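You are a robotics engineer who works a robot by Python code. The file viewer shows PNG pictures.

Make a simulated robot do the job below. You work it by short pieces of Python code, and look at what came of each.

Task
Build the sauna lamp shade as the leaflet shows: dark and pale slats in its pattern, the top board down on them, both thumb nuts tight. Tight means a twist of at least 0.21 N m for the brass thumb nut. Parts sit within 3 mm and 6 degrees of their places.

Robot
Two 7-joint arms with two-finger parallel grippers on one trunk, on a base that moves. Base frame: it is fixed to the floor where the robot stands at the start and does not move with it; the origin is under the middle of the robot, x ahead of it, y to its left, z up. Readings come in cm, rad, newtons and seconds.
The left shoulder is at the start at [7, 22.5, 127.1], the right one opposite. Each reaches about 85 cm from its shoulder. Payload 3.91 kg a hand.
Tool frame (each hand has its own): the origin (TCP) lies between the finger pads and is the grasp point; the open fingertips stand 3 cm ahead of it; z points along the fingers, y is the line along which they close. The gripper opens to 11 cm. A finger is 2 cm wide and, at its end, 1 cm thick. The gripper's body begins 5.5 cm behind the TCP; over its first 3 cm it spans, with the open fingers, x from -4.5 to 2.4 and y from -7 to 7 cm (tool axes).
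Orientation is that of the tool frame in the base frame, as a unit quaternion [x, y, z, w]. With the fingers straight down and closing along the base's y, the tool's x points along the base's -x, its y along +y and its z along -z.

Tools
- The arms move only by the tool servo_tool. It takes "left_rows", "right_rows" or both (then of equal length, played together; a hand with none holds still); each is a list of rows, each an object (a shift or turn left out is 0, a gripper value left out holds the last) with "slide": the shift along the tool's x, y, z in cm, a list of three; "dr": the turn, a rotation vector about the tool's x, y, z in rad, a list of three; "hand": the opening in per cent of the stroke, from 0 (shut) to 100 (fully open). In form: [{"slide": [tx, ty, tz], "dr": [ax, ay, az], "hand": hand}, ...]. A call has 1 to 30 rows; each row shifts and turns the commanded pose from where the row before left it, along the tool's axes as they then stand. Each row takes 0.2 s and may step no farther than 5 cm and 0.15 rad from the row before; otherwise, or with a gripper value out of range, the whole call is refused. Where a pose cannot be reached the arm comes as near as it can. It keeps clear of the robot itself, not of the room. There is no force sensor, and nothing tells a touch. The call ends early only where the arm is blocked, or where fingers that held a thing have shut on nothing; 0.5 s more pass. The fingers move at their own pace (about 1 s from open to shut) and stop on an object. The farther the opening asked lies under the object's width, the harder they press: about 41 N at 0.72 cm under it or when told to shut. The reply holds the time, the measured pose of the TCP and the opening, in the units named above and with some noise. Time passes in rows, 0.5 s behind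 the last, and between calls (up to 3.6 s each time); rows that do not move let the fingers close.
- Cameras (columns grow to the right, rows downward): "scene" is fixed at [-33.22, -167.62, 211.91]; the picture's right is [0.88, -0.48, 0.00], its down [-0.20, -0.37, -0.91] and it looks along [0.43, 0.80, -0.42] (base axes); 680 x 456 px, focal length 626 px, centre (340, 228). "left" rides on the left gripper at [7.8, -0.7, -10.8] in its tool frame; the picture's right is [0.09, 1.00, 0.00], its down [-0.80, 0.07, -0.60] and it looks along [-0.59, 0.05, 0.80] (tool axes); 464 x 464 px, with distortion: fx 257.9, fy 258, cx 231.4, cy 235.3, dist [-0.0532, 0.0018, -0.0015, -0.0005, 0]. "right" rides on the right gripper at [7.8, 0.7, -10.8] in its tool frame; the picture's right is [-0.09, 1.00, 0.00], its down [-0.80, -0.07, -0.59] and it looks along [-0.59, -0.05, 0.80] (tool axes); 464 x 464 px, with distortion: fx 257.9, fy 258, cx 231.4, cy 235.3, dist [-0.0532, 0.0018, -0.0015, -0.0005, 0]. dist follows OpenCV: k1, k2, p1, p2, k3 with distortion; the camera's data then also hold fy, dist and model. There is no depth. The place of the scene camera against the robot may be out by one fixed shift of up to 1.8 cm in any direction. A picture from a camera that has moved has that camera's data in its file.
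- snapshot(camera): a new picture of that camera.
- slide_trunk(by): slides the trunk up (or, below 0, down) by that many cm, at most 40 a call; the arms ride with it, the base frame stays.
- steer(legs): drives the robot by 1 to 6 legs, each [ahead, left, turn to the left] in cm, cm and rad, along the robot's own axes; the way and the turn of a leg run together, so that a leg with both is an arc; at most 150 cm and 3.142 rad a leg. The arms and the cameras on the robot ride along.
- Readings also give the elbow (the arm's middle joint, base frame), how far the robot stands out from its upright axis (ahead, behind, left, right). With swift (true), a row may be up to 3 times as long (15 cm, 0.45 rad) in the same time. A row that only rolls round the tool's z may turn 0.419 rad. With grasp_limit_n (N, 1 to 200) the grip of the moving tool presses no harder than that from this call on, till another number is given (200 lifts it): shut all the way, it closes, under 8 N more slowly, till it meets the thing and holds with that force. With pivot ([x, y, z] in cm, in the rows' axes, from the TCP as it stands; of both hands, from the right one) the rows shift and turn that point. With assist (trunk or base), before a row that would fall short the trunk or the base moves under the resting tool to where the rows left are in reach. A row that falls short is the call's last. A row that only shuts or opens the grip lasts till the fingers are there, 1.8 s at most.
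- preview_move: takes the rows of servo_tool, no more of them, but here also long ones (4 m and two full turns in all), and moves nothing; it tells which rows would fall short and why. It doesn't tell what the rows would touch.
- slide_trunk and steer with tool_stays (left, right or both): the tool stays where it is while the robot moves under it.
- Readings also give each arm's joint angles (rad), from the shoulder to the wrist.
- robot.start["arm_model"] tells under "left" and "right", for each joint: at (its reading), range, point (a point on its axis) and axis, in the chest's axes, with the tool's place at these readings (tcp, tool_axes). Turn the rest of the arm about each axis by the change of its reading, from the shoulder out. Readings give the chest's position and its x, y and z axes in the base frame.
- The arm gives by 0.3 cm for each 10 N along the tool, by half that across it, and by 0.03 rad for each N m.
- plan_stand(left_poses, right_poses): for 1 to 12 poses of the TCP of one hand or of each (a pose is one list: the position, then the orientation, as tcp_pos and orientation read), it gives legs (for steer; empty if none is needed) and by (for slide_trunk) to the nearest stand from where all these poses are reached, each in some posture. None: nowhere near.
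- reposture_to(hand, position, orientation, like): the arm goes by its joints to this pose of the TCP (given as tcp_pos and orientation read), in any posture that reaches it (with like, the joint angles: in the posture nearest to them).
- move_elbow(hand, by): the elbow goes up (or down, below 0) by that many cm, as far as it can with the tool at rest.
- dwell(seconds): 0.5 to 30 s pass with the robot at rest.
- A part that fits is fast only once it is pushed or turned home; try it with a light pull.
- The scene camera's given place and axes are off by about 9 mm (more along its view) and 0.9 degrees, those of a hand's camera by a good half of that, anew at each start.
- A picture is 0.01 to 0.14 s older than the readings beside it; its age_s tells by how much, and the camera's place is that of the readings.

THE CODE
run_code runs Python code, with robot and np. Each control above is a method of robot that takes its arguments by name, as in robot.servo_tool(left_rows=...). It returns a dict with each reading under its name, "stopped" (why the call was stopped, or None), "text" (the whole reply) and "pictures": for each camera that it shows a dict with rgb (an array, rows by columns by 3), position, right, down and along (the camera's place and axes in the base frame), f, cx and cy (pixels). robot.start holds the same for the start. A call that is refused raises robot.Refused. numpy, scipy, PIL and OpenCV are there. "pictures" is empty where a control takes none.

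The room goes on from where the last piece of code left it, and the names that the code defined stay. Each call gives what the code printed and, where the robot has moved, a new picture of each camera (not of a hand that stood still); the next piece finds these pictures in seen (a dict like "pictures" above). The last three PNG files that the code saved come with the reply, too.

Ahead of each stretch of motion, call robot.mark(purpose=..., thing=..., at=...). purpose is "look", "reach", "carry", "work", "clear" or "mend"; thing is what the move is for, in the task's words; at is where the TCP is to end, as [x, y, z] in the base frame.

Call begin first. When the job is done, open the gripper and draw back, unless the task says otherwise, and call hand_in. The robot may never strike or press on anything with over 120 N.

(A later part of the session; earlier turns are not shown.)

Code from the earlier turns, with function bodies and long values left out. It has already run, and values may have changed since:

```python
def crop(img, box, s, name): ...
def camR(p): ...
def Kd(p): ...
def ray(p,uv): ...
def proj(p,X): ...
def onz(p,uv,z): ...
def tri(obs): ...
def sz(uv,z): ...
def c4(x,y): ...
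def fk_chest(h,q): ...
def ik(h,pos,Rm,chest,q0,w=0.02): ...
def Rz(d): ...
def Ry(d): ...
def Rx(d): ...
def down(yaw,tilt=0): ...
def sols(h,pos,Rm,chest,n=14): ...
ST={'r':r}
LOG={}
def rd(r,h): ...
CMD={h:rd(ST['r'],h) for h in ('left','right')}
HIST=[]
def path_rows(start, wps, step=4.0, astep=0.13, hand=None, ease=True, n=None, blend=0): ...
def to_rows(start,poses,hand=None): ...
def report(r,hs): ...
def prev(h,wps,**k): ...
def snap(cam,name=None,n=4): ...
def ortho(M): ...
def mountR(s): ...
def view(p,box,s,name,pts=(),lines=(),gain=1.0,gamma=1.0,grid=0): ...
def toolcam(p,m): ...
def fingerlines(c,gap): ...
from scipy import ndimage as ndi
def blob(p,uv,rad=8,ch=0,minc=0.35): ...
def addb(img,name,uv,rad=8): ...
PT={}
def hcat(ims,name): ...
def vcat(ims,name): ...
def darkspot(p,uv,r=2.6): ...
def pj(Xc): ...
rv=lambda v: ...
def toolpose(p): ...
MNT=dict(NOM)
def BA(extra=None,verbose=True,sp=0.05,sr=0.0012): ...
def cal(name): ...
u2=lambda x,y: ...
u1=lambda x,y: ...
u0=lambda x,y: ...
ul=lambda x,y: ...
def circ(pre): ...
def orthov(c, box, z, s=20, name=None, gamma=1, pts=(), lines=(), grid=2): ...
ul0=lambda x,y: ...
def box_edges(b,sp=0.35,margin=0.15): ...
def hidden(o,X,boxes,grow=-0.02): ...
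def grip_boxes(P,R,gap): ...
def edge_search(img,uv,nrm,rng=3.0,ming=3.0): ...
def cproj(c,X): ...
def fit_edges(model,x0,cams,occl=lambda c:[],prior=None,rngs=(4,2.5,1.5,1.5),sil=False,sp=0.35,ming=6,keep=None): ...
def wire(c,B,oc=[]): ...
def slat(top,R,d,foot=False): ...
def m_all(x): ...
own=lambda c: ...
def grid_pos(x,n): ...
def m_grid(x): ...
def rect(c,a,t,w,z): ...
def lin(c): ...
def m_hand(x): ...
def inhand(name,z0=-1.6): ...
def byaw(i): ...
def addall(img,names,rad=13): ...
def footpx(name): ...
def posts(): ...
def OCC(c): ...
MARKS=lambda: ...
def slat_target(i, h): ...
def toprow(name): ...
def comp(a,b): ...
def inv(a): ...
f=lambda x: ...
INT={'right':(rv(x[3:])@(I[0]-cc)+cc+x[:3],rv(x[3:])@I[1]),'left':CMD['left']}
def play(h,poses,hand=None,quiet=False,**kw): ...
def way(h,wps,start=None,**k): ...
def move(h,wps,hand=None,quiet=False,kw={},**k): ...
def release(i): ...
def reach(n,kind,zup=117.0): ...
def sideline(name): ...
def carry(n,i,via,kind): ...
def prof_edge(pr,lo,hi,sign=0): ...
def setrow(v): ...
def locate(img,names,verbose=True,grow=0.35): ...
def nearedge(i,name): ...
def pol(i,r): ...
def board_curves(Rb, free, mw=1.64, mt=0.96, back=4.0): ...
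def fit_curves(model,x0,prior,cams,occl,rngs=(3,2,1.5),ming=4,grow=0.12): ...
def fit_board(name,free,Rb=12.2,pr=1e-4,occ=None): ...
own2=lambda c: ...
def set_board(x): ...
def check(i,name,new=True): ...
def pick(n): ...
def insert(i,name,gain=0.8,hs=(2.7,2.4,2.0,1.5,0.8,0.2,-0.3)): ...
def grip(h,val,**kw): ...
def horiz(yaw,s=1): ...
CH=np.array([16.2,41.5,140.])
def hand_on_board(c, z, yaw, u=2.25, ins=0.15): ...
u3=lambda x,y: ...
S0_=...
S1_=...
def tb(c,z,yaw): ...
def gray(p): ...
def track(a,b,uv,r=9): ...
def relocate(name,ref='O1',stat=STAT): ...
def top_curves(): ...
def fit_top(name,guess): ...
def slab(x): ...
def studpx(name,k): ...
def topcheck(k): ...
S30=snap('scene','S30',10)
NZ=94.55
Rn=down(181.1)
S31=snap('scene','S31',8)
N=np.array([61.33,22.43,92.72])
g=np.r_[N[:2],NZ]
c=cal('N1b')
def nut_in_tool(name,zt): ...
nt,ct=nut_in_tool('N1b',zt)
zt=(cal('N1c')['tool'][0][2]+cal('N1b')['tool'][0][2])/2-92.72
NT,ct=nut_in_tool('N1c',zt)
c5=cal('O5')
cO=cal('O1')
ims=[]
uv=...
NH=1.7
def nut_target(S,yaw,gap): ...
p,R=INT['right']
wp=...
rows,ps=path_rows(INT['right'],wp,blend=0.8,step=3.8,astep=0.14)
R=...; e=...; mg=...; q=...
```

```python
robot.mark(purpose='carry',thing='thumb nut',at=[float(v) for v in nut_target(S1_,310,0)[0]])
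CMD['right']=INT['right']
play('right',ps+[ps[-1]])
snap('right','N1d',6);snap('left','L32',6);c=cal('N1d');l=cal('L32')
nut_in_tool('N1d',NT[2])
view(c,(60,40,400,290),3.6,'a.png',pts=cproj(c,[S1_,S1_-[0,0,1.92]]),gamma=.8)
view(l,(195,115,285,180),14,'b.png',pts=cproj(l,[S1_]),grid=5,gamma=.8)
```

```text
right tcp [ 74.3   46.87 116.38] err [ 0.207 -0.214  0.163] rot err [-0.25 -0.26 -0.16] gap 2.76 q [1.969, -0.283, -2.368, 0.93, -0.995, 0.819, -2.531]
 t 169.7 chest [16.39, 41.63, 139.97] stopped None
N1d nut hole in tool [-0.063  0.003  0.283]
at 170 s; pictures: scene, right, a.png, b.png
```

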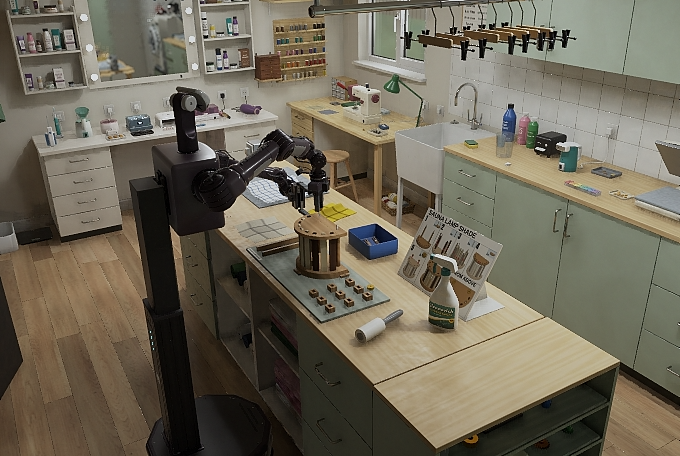

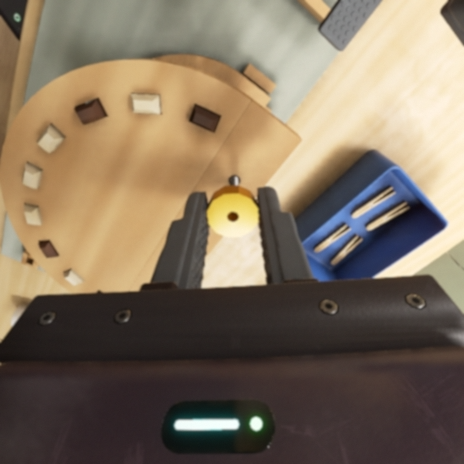

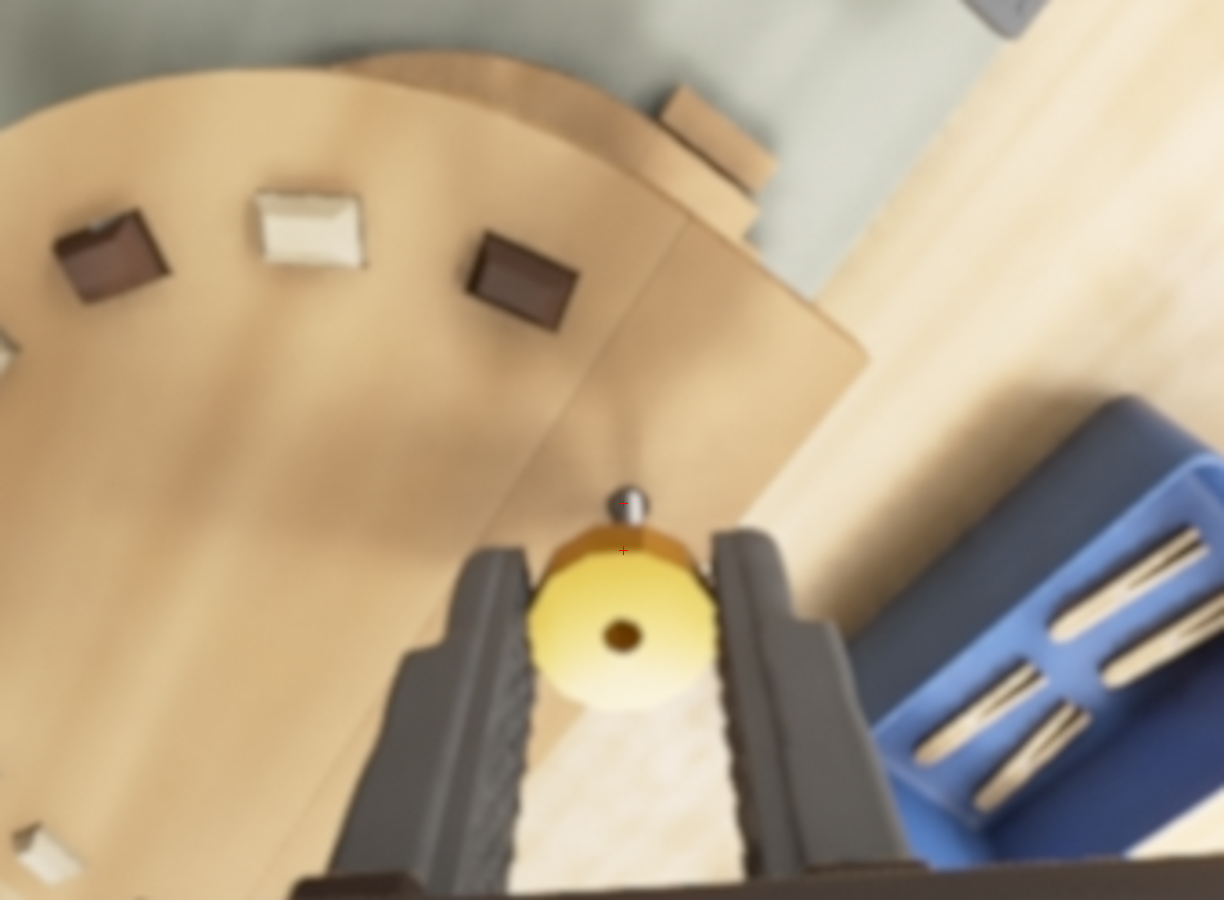

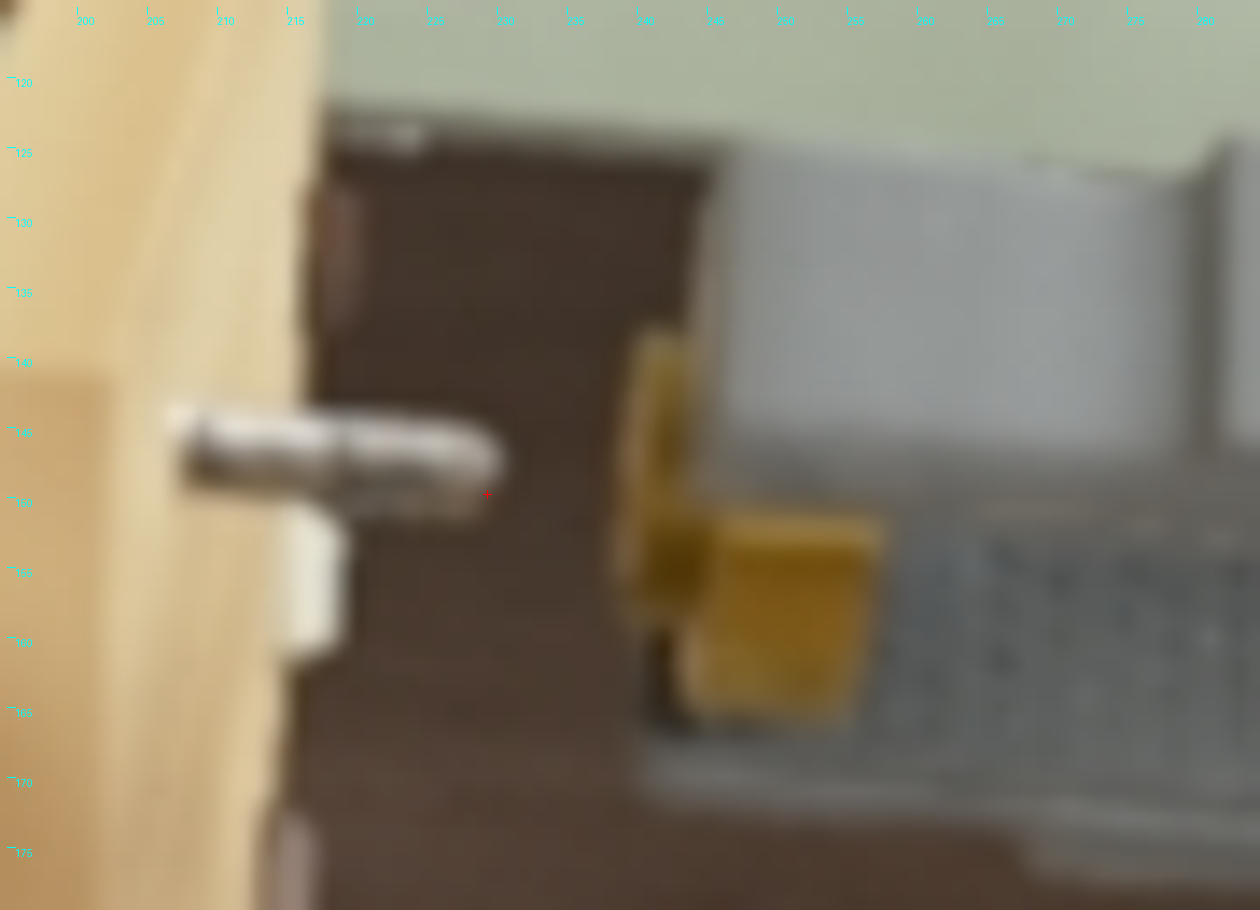

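```python
ZTB=110.26
def stud_seen(name,S):
    c=lin(cal(name));R=c['tool'][1];a0=np.arctan2(R[1,0],R[0,0]);a=a0+np.radians(np.arange(-100,101,10.))
    s=fit_curves(lambda x:(np.stack([x[0]+x[2]*np.cos(a),x[1]+x[2]*np.sin(a),0*a+ZTB],1),np.stack([-np.sin(a),np.cos(a),0*a],1)),[*S[:2],.385],np.array([.15,.15,.02]),[c],lambda c:[],rngs=(2.5,1.5,1))
    P,R=c['tool'];X=np.r_[s.x[:2],S[2]];print(name,'hole',s.x,'vs map',X-S,'stud in tool',R.T@(X-P),'nut bottom minus stud',P+R@(NT+[0,0,NH])-X,'tilt',np.degrees(R[:2,2]))
    a=np.radians(np.arange(0,361,15));ring=lambda r,z:cproj(c,np.r_[s.x[:2],z]+np.stack([r*np.cos(a),r*np.sin(a),0*a],1))
    view(LOG[name],(214,165,254,205),20,'a.png',lines=[ring(s.x[2],ZTB),ring(.3,ZTB+.7)]);return X
NH=1.65
X=stud_seen('N1d',S1_)
P,R=cal('N1d')['tool'];l=cal('L32');print(cproj(l,[P+R@(NT+[0,0,NH-.2]),np.r_[X[:2],(P+R@(NT+[0,0,NH-.2]))[2]],X]))
```

```text
N1d hole [74.137 47.021  0.334] vs map [-0.003 -0.014  0.   ] stud in tool [0.114 0.01  4.259] nut bottom minus stud [ 0.106 -0.139  0.869] tilt [ 0.37  -0.203]
[[241.169 149.13 ]
 [241.091 150.772]
 [229.316 149.775]]
at 170 s; pictures: a.png
```

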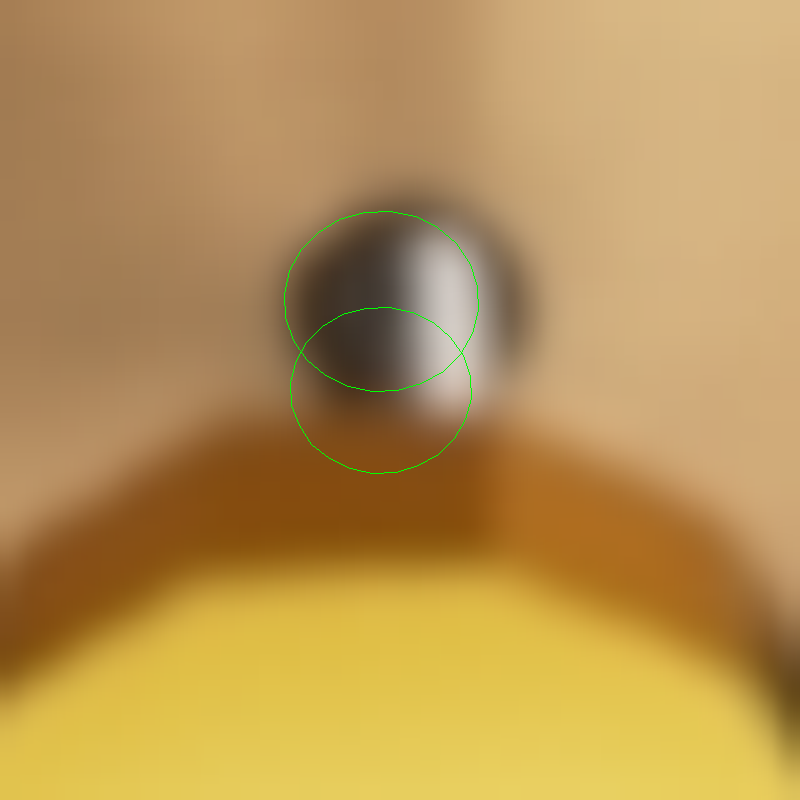

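```python
c=cal('N1d');X1=np.r_[onz(c,(233.8,179.85),ZTB)[:2],S1_[2]];print(X1-S1_)
CMD['right']=c['tool']
play('right',[nut_target(X1,310,g) for g in(0.6,0.35,0.15,-0.05,-0.25)])
def side(name,k=1):
    snap('left',name,4);box=(195,120,275,180) if k==1 else (208,90,261,130)
    return view(LOG[name],box,9 if k==1 else 13.5,None,grid=5,gamma=.75)
def topv(name):
    snap('right',name,4);P,R=toolpose(LOG[name]);print(name,'tcp',P,'nut bottom over tip %.2f'%((P+R@(NT+[0,0,NH]))[2]-S1_[2]))
    return view(LOG[name],(193,170,273,250),7,None,gamma=.8)
hcat([side('L33'),topv('N1e')],'a.png');nut_in_tool('N1e',NT[2]);
```

```text
[0.076 0.02  0.   ]
right tcp [ 74.21  47.02 115.25] err [ 0.04  -0.084 -0.067] rot err [-0.06  0.15 -0.16] gap 2.76 q [1.939, -0.295, -2.384, 0.904, -0.983, 0.824, -2.531]
 t 171.0 chest [16.39, 41.65, 139.97] stopped None
N1e tcp [ 74.25   47.062 115.289] nut bottom over tip -0.28
N1e nut hole in tool [-0.064  0.004  0.28 ]
at 171 s; pictures: scene, right, a.png
```

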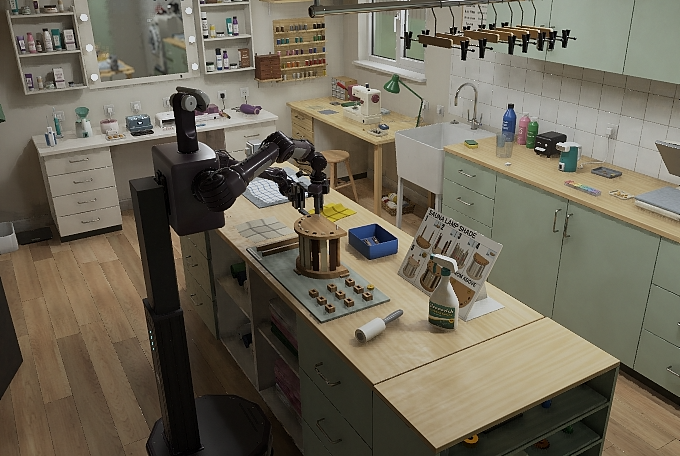

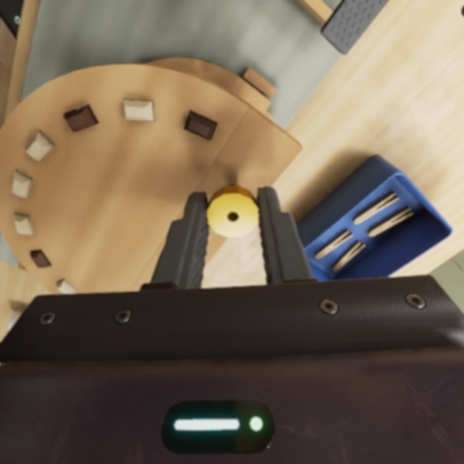

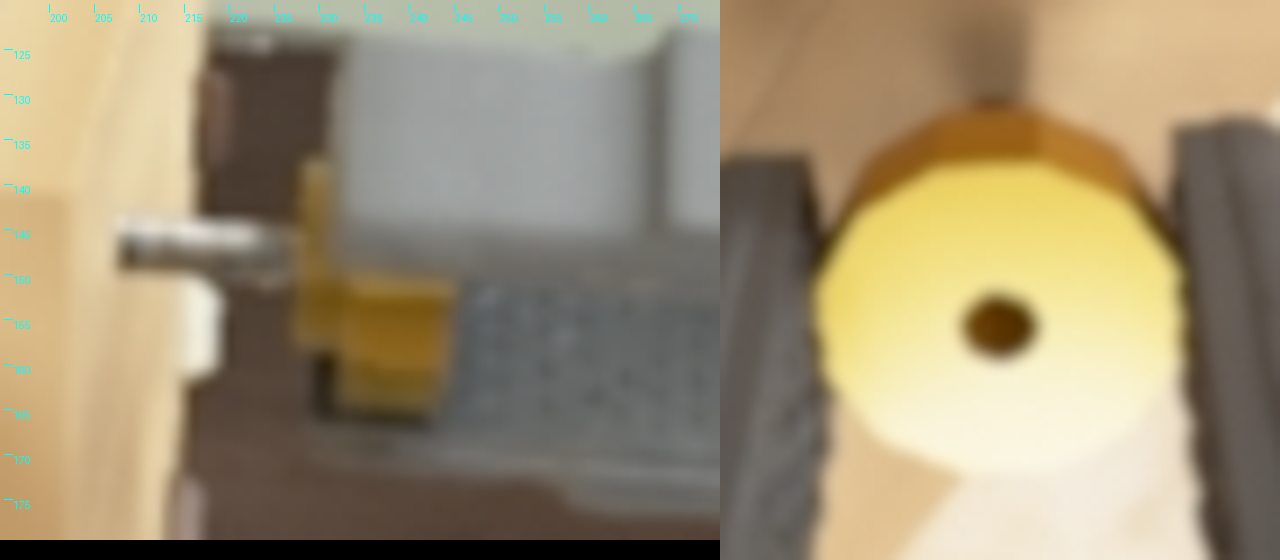

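```python
robot.mark(purpose='work',thing='thumb nut',at=[74.2,47.05,113.7])
X1=X1+[-0.04,0.01,0]
play('right',[nut_target(X1,310,g) for g in(-0.45,-0.65)])
hcat([side('L34'),topv('N1f')],'a.png');nut_in_tool('N1f',NT[2]);
```

```text
right tcp [ 74.24  46.92 114.83] err [ 0.11  -0.194 -0.087] rot err [-0.06  0.15 -0.05] gap 2.76 q [1.932, -0.297, -2.384, 0.904, -0.979, 0.815, -2.527]
 t 171.7 chest [16.4, 41.61, 139.97] stopped None
N1f tcp [ 74.271  47.086 114.825] nut bottom over tip -0.74
N1f nut hole in tool [-0.066  0.005  0.278]
at 172 s; pictures: scene, right, a.png
```

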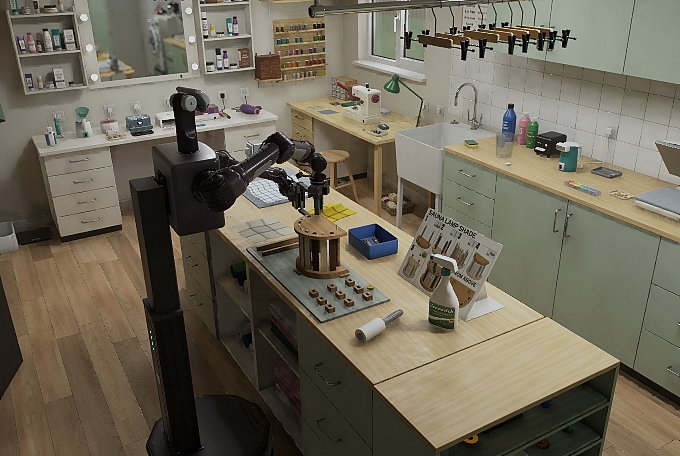

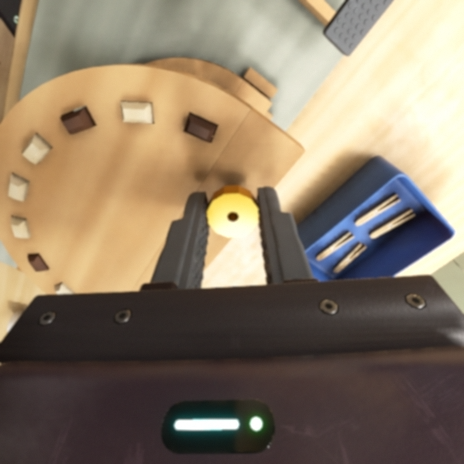

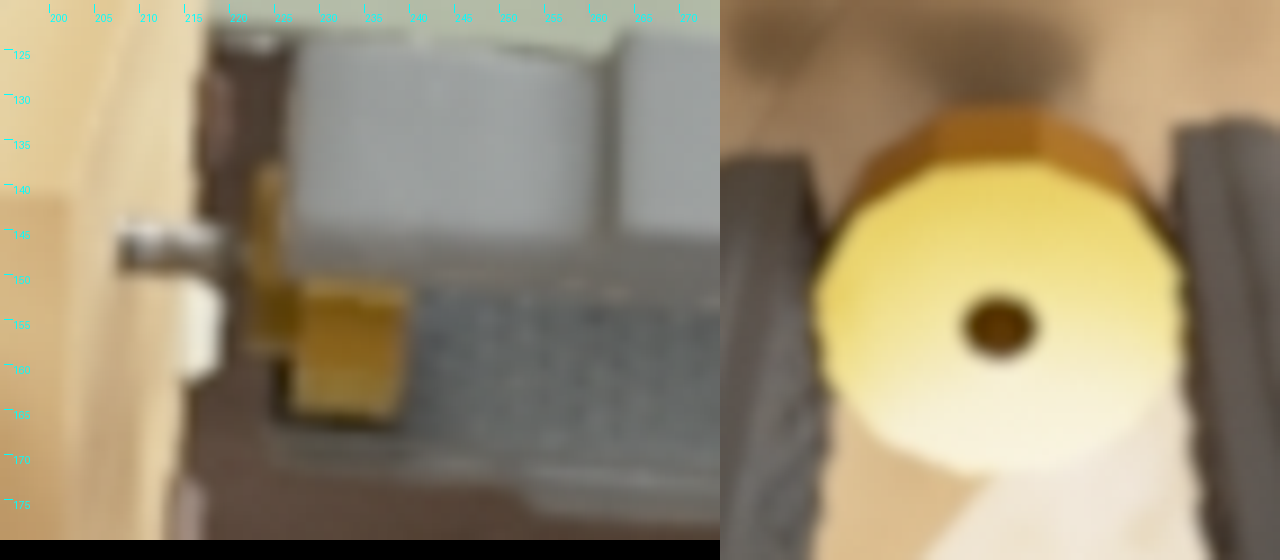

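```python
play('right',[nut_target(X1,310,g) for g in(-0.95,-1.25)])
hcat([side('L35'),topv('N1g')],'a.png');nut_in_tool('N1g',NT[2]);
```

```text
right tcp [ 74.18  47.11 114.28] err [ 0.05  -0.004 -0.037] rot err [-0.16  0.2  -0.21] gap 2.76 q [1.92, -0.3, -2.391, 0.897, -0.972, 0.812, -2.525]
 t 172.6 chest [16.35, 41.6, 139.97] stopped None
N1g tcp [ 74.181  47.111 114.349] nut bottom over tip -1.22
N1g nut hole in tool [-0.055  0.004  0.286]
at 173 s; pictures: scene, right, a.png
```

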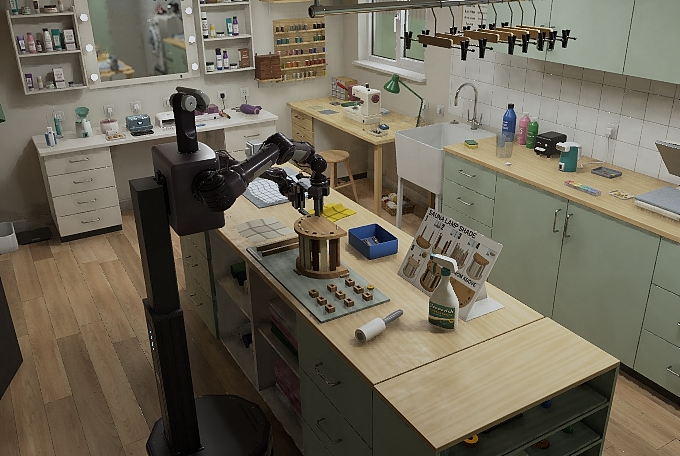

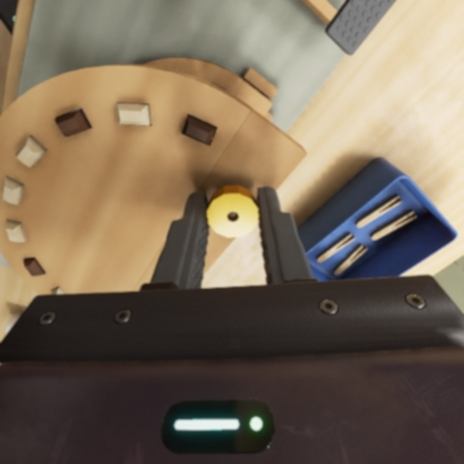

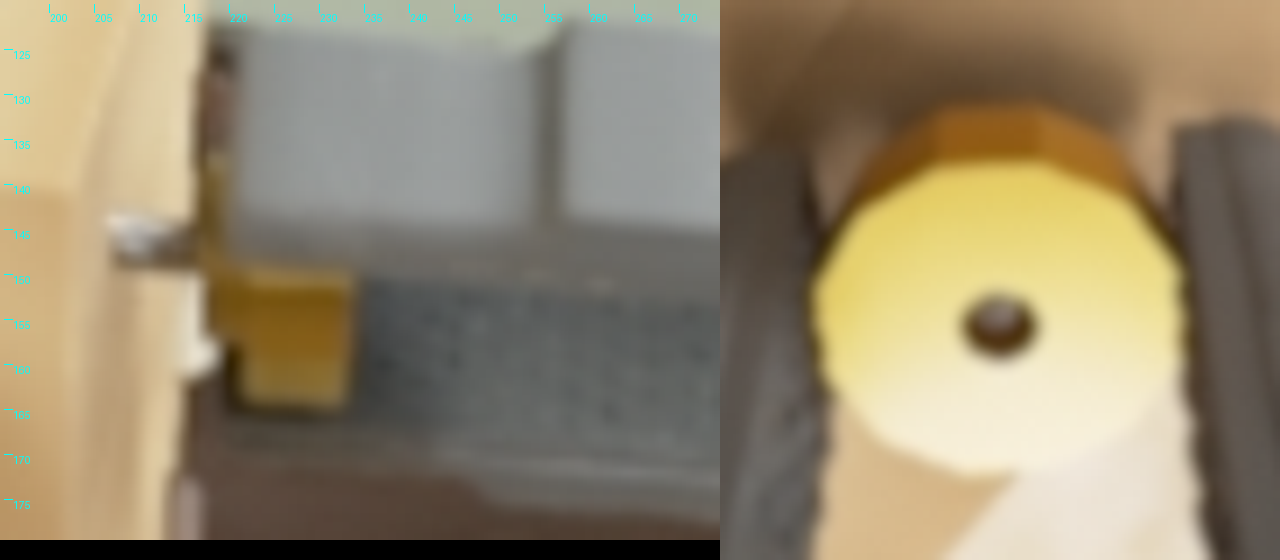

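```python
play('right',[nut_target(X1,310,g) for g in(-1.55,)])
hcat([side('L36'),topv('N1h')],'a.png');nut_in_tool('N1h',NT[2]);
for rows in([{'dr':[0,0,.4],'slide':[0.01,0.01,0.02]}],):
    try: print(robot.preview_move(right_rows=rows*13)['text'])
    except Exception as e: print(e)
```

```text
right tcp [ 74.27  47.02 113.86] err [ 0.14  -0.094 -0.157] rot err [-0.21  0.35 -0.05] gap 2.76 q [1.911, -0.302, -2.395, 0.895, -0.969, 0.808, -2.524]
 t 173.3 chest [16.36, 41.6, 139.97] stopped None
N1h tcp [ 74.262  47.109 113.914] nut bottom over tip -1.65
N1h nut hole in tool [-0.073  0.067  0.256]
every row is in reach
at 173 s; pictures: scene, right, a.png
```

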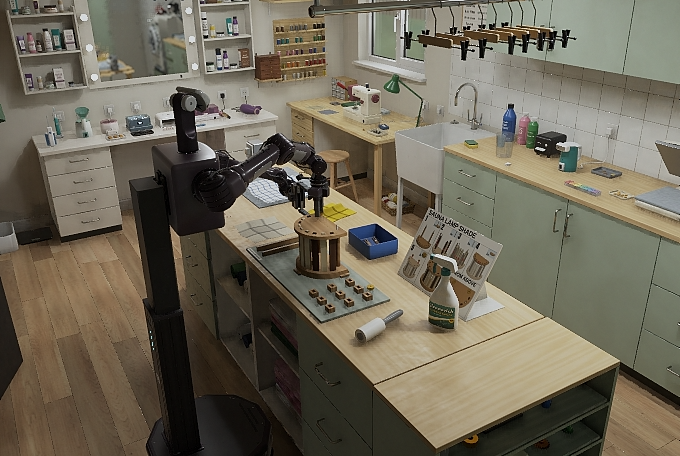

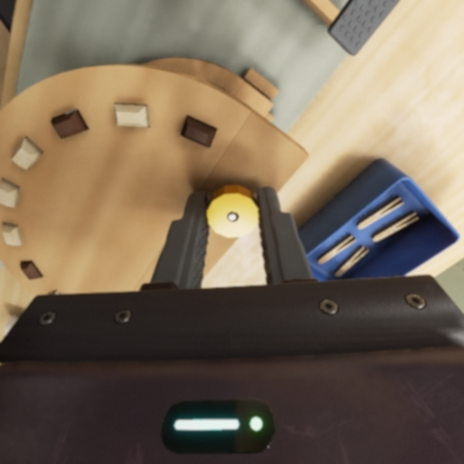

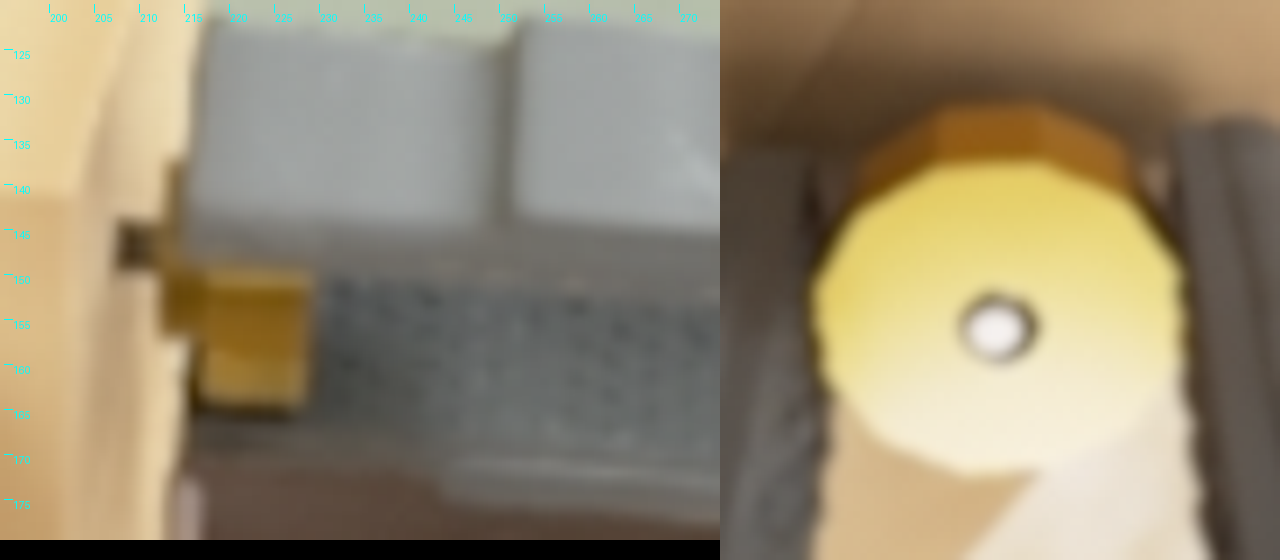

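```python
play('right',[nut_target(X1,310,g) for g in(-1.9,)])
hcat([side('L37'),topv('N1i')],'a.png')
```

```text
right tcp [ 74.14  47.19 113.79] err [0.01  0.076 0.123] rot err [-0.1   0.05 -0.16] gap 2.76 q [1.908, -0.302, -2.395, 0.892, -0.965, 0.806, -2.524]
 t 173.7 chest [16.25, 41.39, 140.1] stopped None
N1i tcp [ 74.114  47.192 113.917] nut bottom over tip -1.65
at 174 s; pictures: scene, a.png
```

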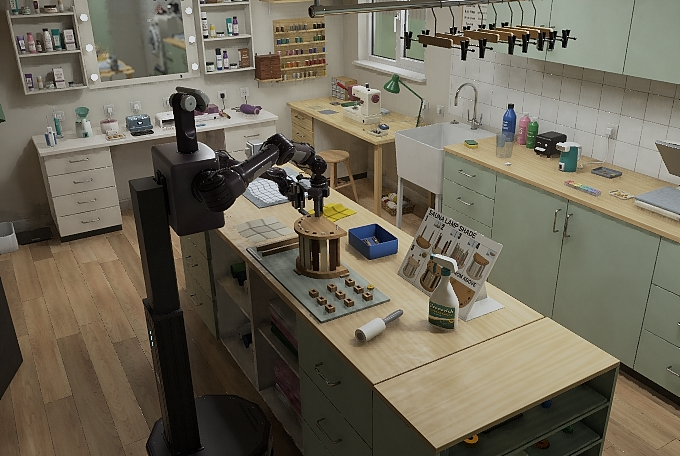

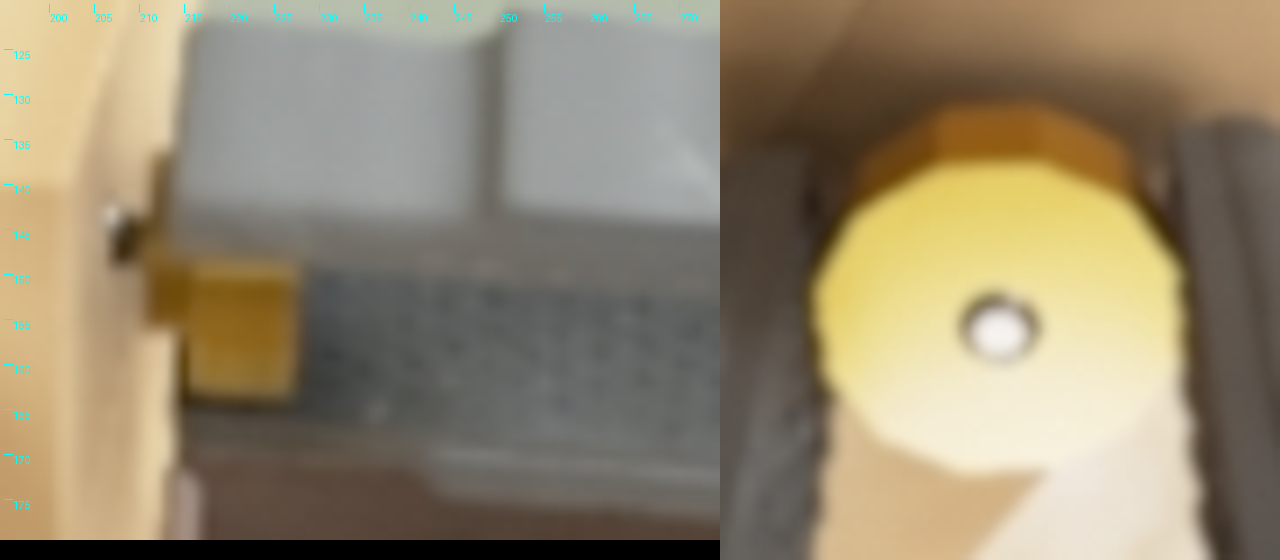

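```python
def roll_rows(deg,mx=0.41):
    a=np.radians(deg);n=int(np.ceil(abs(a)/mx+(0.9 if abs(a)>1 else 0)));w=np.ones(n)
    if abs(a)>1: w[0]=w[-1]=0.55
    return [{'dr':[0,0,float(v)]} for v in a*w/w.sum()]
def raw(h,rows,pivot=None,**kw):
    if pivot is not None: kw['pivot']=[float(v) for v in pivot]
    r=robot.servo_tool(**{h+'_rows':rows},**kw);pv=np.zeros(3) if pivot is None else np.array(pivot,float)
    for row in rows:
        R=rv(row.get('dr',[0,0,0]));d=(np.array(row.get('slide',[0,0,0]),float)+pv-R@pv,R)
        CMD[h]=comp(CMD[h],d);INT[h]=comp(INT[h],d)
    ST['r']=r;HIST.append((h,CMD[h],{a:b for a,b in r.items() if a!='pictures'},INT[h]));report(r,[h])
    if r['stopped']: print(r['text']);CMD[h]=INT[h]=rd(r,h)
    return r
raw('right',roll_rows(310),pivot=[-0.065,0,0])
hcat([side('L38'),topv('N1j')],'a.png')
```

```text
right tcp [ 74.21  47.02 113.67] err [ 0.103 -0.044  0.003] rot err [-0.    0.11 -0.23] gap 2.76 q [1.74, -0.288, -2.079, 0.663, -1.34, 0.534, 2.545]
 t 177.2 chest [16.25, 41.39, 140.16] stopped None
N1j tcp [ 74.183  47.05  113.678] nut bottom over tip -1.89
at 177 s; pictures: scene, right, a.png
```

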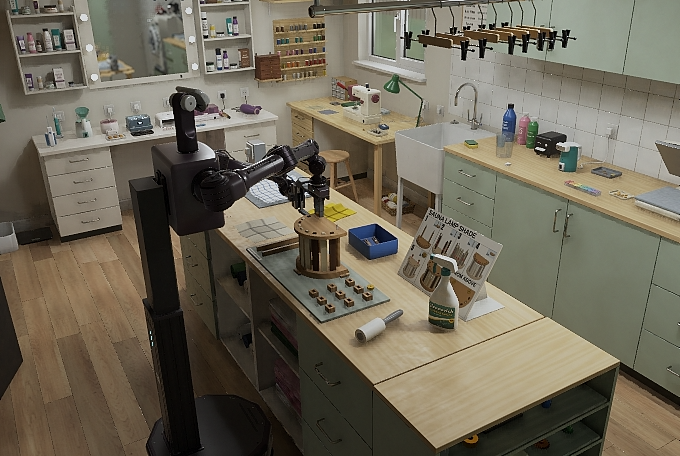

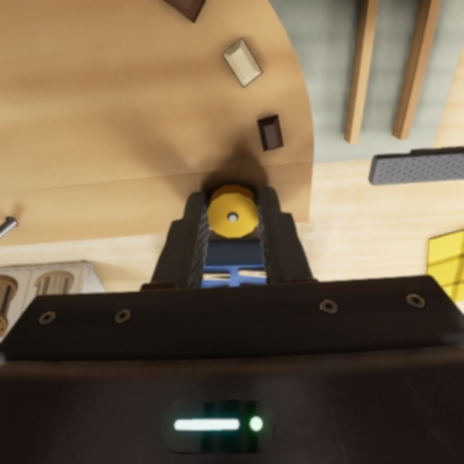

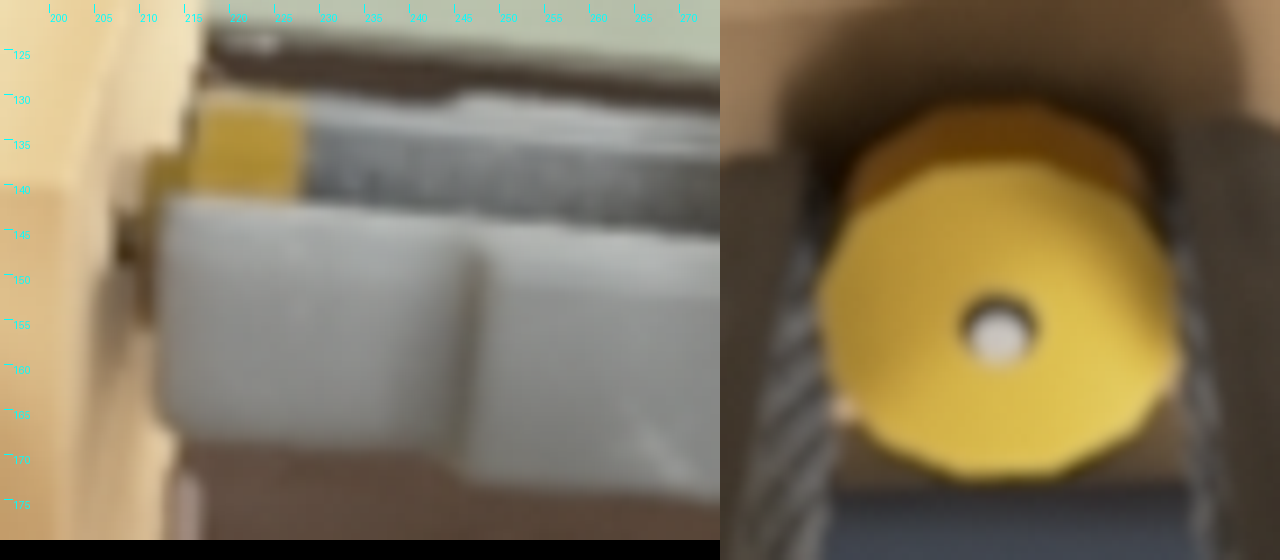

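```python
back=roll_rows(-330)
print(robot.preview_move(right_rows=back)['text'])
raw('right',[{'hand':32.}]+[{'slide':[-0.065,0,0]}]+back)
a=topv('N1k')
raw('right',[{'hand':0.}]+roll_rows(330))
hcat([side('L39'),a,topv('N1l')],'a.png')
```

```text
every row is in reach
right tcp [ 74.26  47.11 113.68] err [0.088 0.046 0.013] rot err [0.06 0.22 0.34] gap 3.58 q [1.948, -0.305, -2.463, 0.951, -0.838, 0.84, -2.773]
 t 181.5 chest [16.42, 41.47, 139.9] stopped None
N1k tcp [ 74.217  47.169 113.678] nut bottom over tip -1.89
right tcp [ 74.33  47.16 113.6 ] err [ 0.158  0.096 -0.067] rot err [-0.    0.46 -0.23] gap 2.75 q [1.728, -0.304, -2.079, 0.627, -1.356, 0.538, 2.524]
 t 185.9 chest [16.39, 41.41, 140.09] stopped None
N1l tcp [ 74.308  47.244 113.658] nut bottom over tip -1.91
at 186 s; pictures: scene, a.png
```

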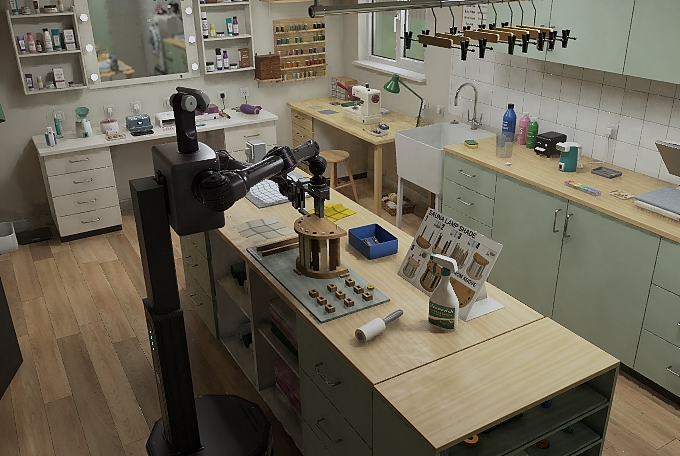

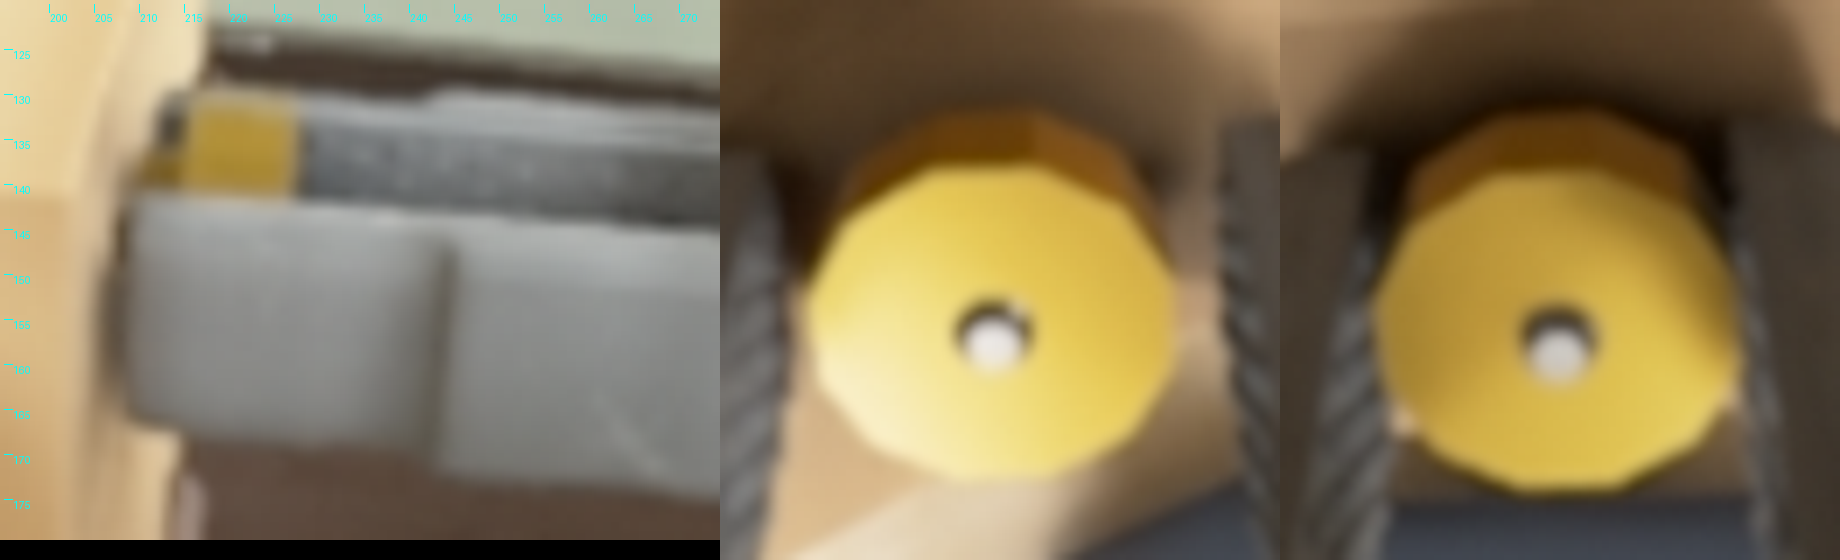

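```python
raw('right',[{'hand':32.}]+[{'slide':[0.05,-0.05,-0.1]}]+back)
a=topv('N1m')
raw('right',[{'hand':0.}]+roll_rows(330))
hcat([side('L40'),a,topv('N1n')],'a.png')
```

```text
right tcp [ 74.18  46.98 113.6 ] err [ 0.058 -0.034 -0.167] rot err [ 0.22 -0.06  0.2 ] gap 3.56 q [1.941, -0.295, -2.436, 0.953, -0.871, 0.819, -2.8]
 t 190.1 chest [16.32, 41.45, 140.15] stopped None
N1m tcp [ 74.055  47.044 113.689] nut bottom over tip -1.88
right tcp [ 74.27  46.98 113.71] err [ 0.148 -0.034 -0.057] rot err [-0.    0.46 -0.46] gap 2.76 q [1.756, -0.291, -2.119, 0.681, -1.312, 0.578, 2.576]
 t 194.4 chest [16.27, 41.48, 139.97] stopped None
N1n tcp [ 74.181  47.12  113.739] nut bottom over tip -1.83
at 194 s; pictures: scene, a.png
```

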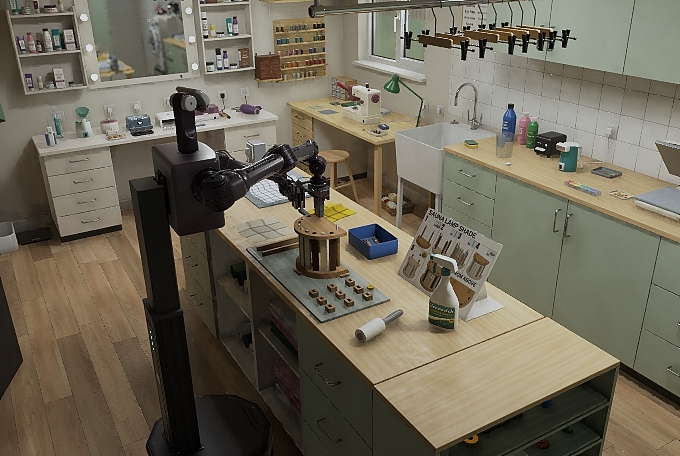

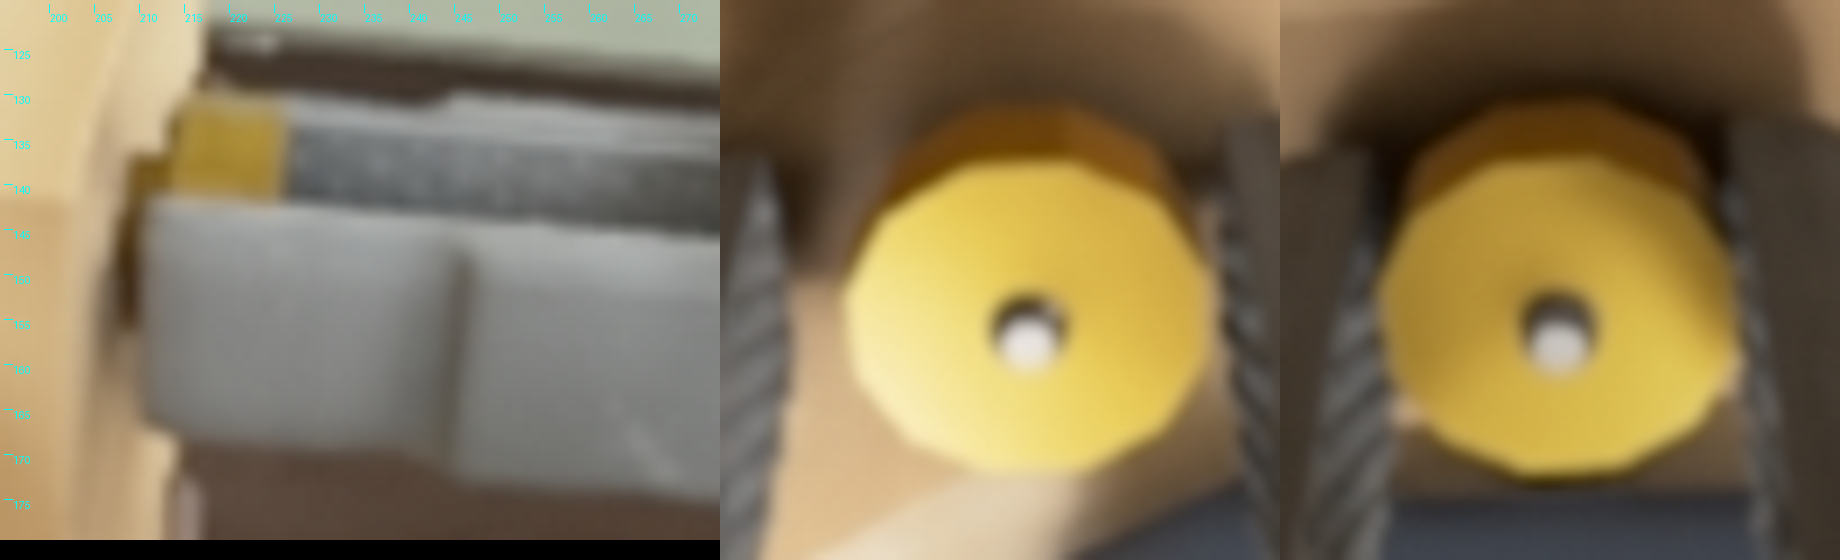

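```python
def nuth(name,rows=(133,139),k=1):
    a=lin(LOG[name])['rgb'];y=(a[...,0]-a[...,2])[rows[0]:rows[1]].mean(0)[:,None]
    top=prof_edge(y,220,262,-1)[0]
    q,e=track(gray(LOG['L32']),gray(LOG[name]),(208,195),10);q2,e2=track(gray(LOG['L32']),gray(LOG[name]),(214,92),8)
    print(name,'nut top col %.2f'%top,'ref shift',np.round(q-(208,195),2),np.round(q2-(214,92),2),'net %.2f'%(top-(0.7*(q[0]-208)+0.3*(q2[0]-214))))
for n in('L36','L37'): nuth(n,(153,159))
for n in('L38','L39','L40'): nuth(n)
l=cal('L32');print(cproj(l,[S1_,S1_-[0,0,1.92],S1_+[1,-.3,0],S1_+[-1,.3,0]]))
hcat([view(LOG[n],(198,125,234,165),14,None,grid=5,gamma=.6) for n in('L38','L39','L40')],'a.png')
```

```text
L36 nut top col 228.84 ref shift [-0.02  0.13] [-0.14  0.  ] net 228.89
L37 nut top col 227.25 ref shift [-0.47 -0.13] [-0.37 -0.69] net 227.69
L38 nut top col 228.05 ref shift [-0.23 -0.32] [-0.25 -0.72] net 228.28
L39 nut top col 227.22 ref shift [ 0.01 -0.05] [-0.09 -0.38] net 227.24
L40 nut top col 226.02 ref shift [-0.15 -0.03] [-0.2  -0.05] net 226.19
[[229.317 149.794]
 [208.046 148.038]
 [230.229 137.608]
 [228.429 161.668]]
at 194 s; pictures: a.png
```

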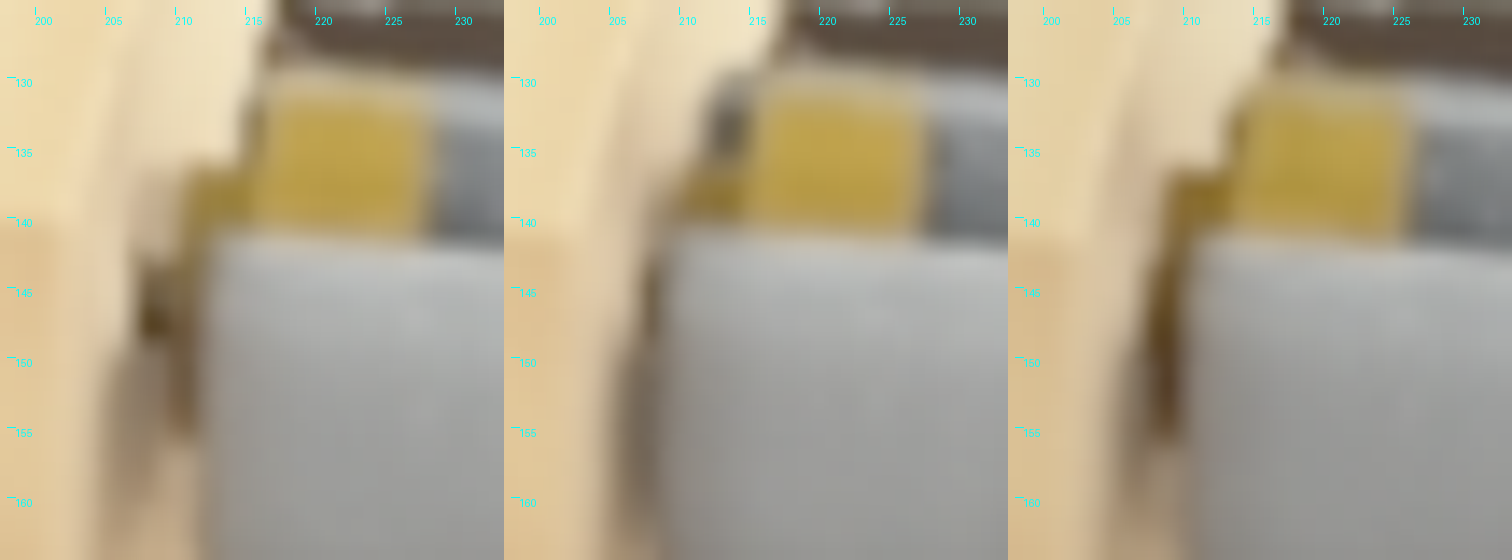

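```python
def nutfit(name,zt=None,show=False):
    ct=toolcam(LOG[name],MNT['right']);zt=zt or toolpose(LOG[name])[0][2]-111.86
    a=ct['rgb'];yel=(a[...,0]-a[...,2])/(a[...,0]+a[...,2]+20)
    def model(x):
        P=[];D=[]
        for k in range(12):
            R=Rz(x[2]+30*k)
            for t in(-.22,-.11,0,.11,.22): P.append(np.array([x[0],x[1],zt])+R@[x[3],t,0]);D.append(R@[0,1,0])
        return np.array(P),np.array(D)
    best=None
    for y0 in(-.2,0,.2):
      for ph in(0,10,20):
        s=fit_curves(model,[-.05,y0,ph,1.4],np.array([.3,.3,20,.02]),[ct],lambda c:[],rngs=(3,1.5,1.2),ming=2)
        sc=np.sum(np.exp(-(s.fun[:-4]/np.maximum(s.data[0][4],.1))**2))
        if best is None or sc>best[0]: best=(sc,s)
    x=best[1].x.copy();x[2]=(x[2]+15)%30-15;print(name,'nut x,y,angle,r',x,'score %.0f'%best[0])
    return x
for n in('N1j','N1l','N1m','N1n'): nutfit(n)
raw('right',[{'hand':32.}]+roll_rows(-240))
a=topv('N1o');x=nutfit('N1o');a.save('a.png')
```

```text
N1j nut x,y,angle,r [-0.118 -0.008  1.695  1.432] score 44
N1l nut x,y,angle,r [-0.21  -0.016  1.839  1.459] score 44
N1m nut x,y,angle,r [-0.129  0.228  0.416  1.43 ] score 50
N1n nut x,y,angle,r [-0.125 -0.004  0.668  1.435] score 42
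right tcp [ 74.21  47.05 113.75] err [ 0.088  0.036 -0.017] rot err [0.36 0.07 0.  ] gap 3.53 q [1.864, -0.276, -2.299, 0.853, -1.084, 0.73, -1.408]
 t 197.9 chest [16.28, 41.52, 139.96] stopped None
N1o tcp [ 74.145  46.986 113.779] nut bottom over tip -1.79
N1o nut x,y,angle,r [0.115 0.063 0.57  1.391] score 54
at 198 s; pictures: scene, right, a.png
```

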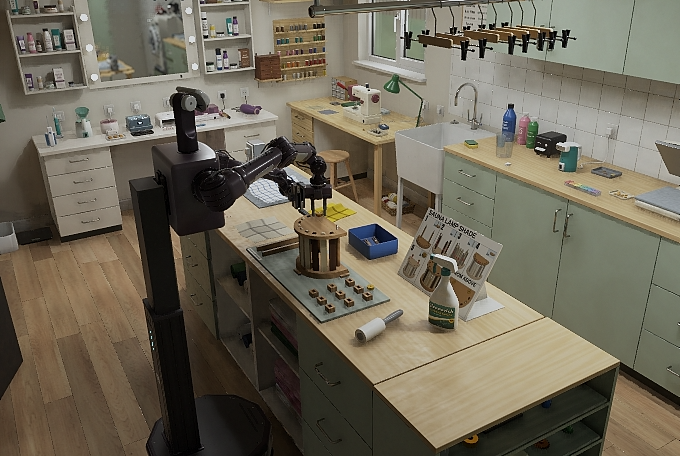

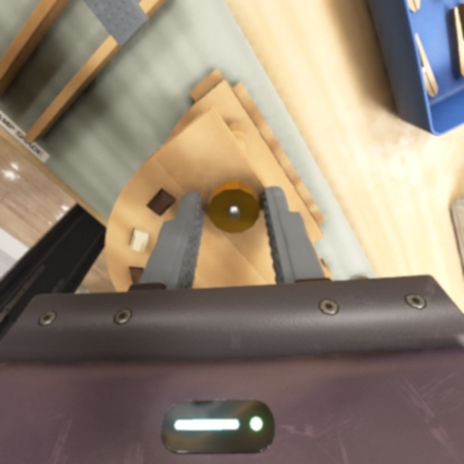

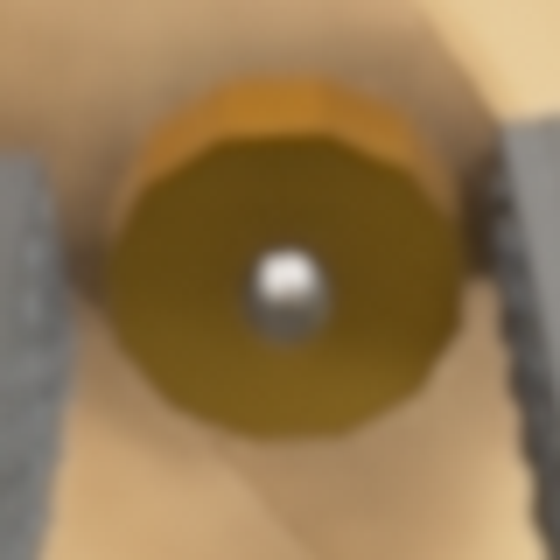

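```python
raw('right',[{'slide':[0.1,0.06,0]},{'hand':0.}]+roll_rows(140,0.3))
a=topv('N1p');x=nutfit('N1p');hcat([side('L41'),a],'a.png')
```

```text
right tcp [ 74.4   47.1  113.71] err [ 0.176  0.029 -0.057] rot err [-0.09  0.07 -0.27] gap 2.75 q [1.759, -0.29, -2.121, 0.686, -1.309, 0.576, 0.833]
 t 201.4 chest [16.27, 41.43, 139.96] stopped None
N1p tcp [ 74.276  47.148 113.785] nut bottom over tip -1.78
N1p nut x,y,angle,r [-0.039  0.005 -0.248  1.392] score 49
at 201 s; pictures: scene, right, a.png
```

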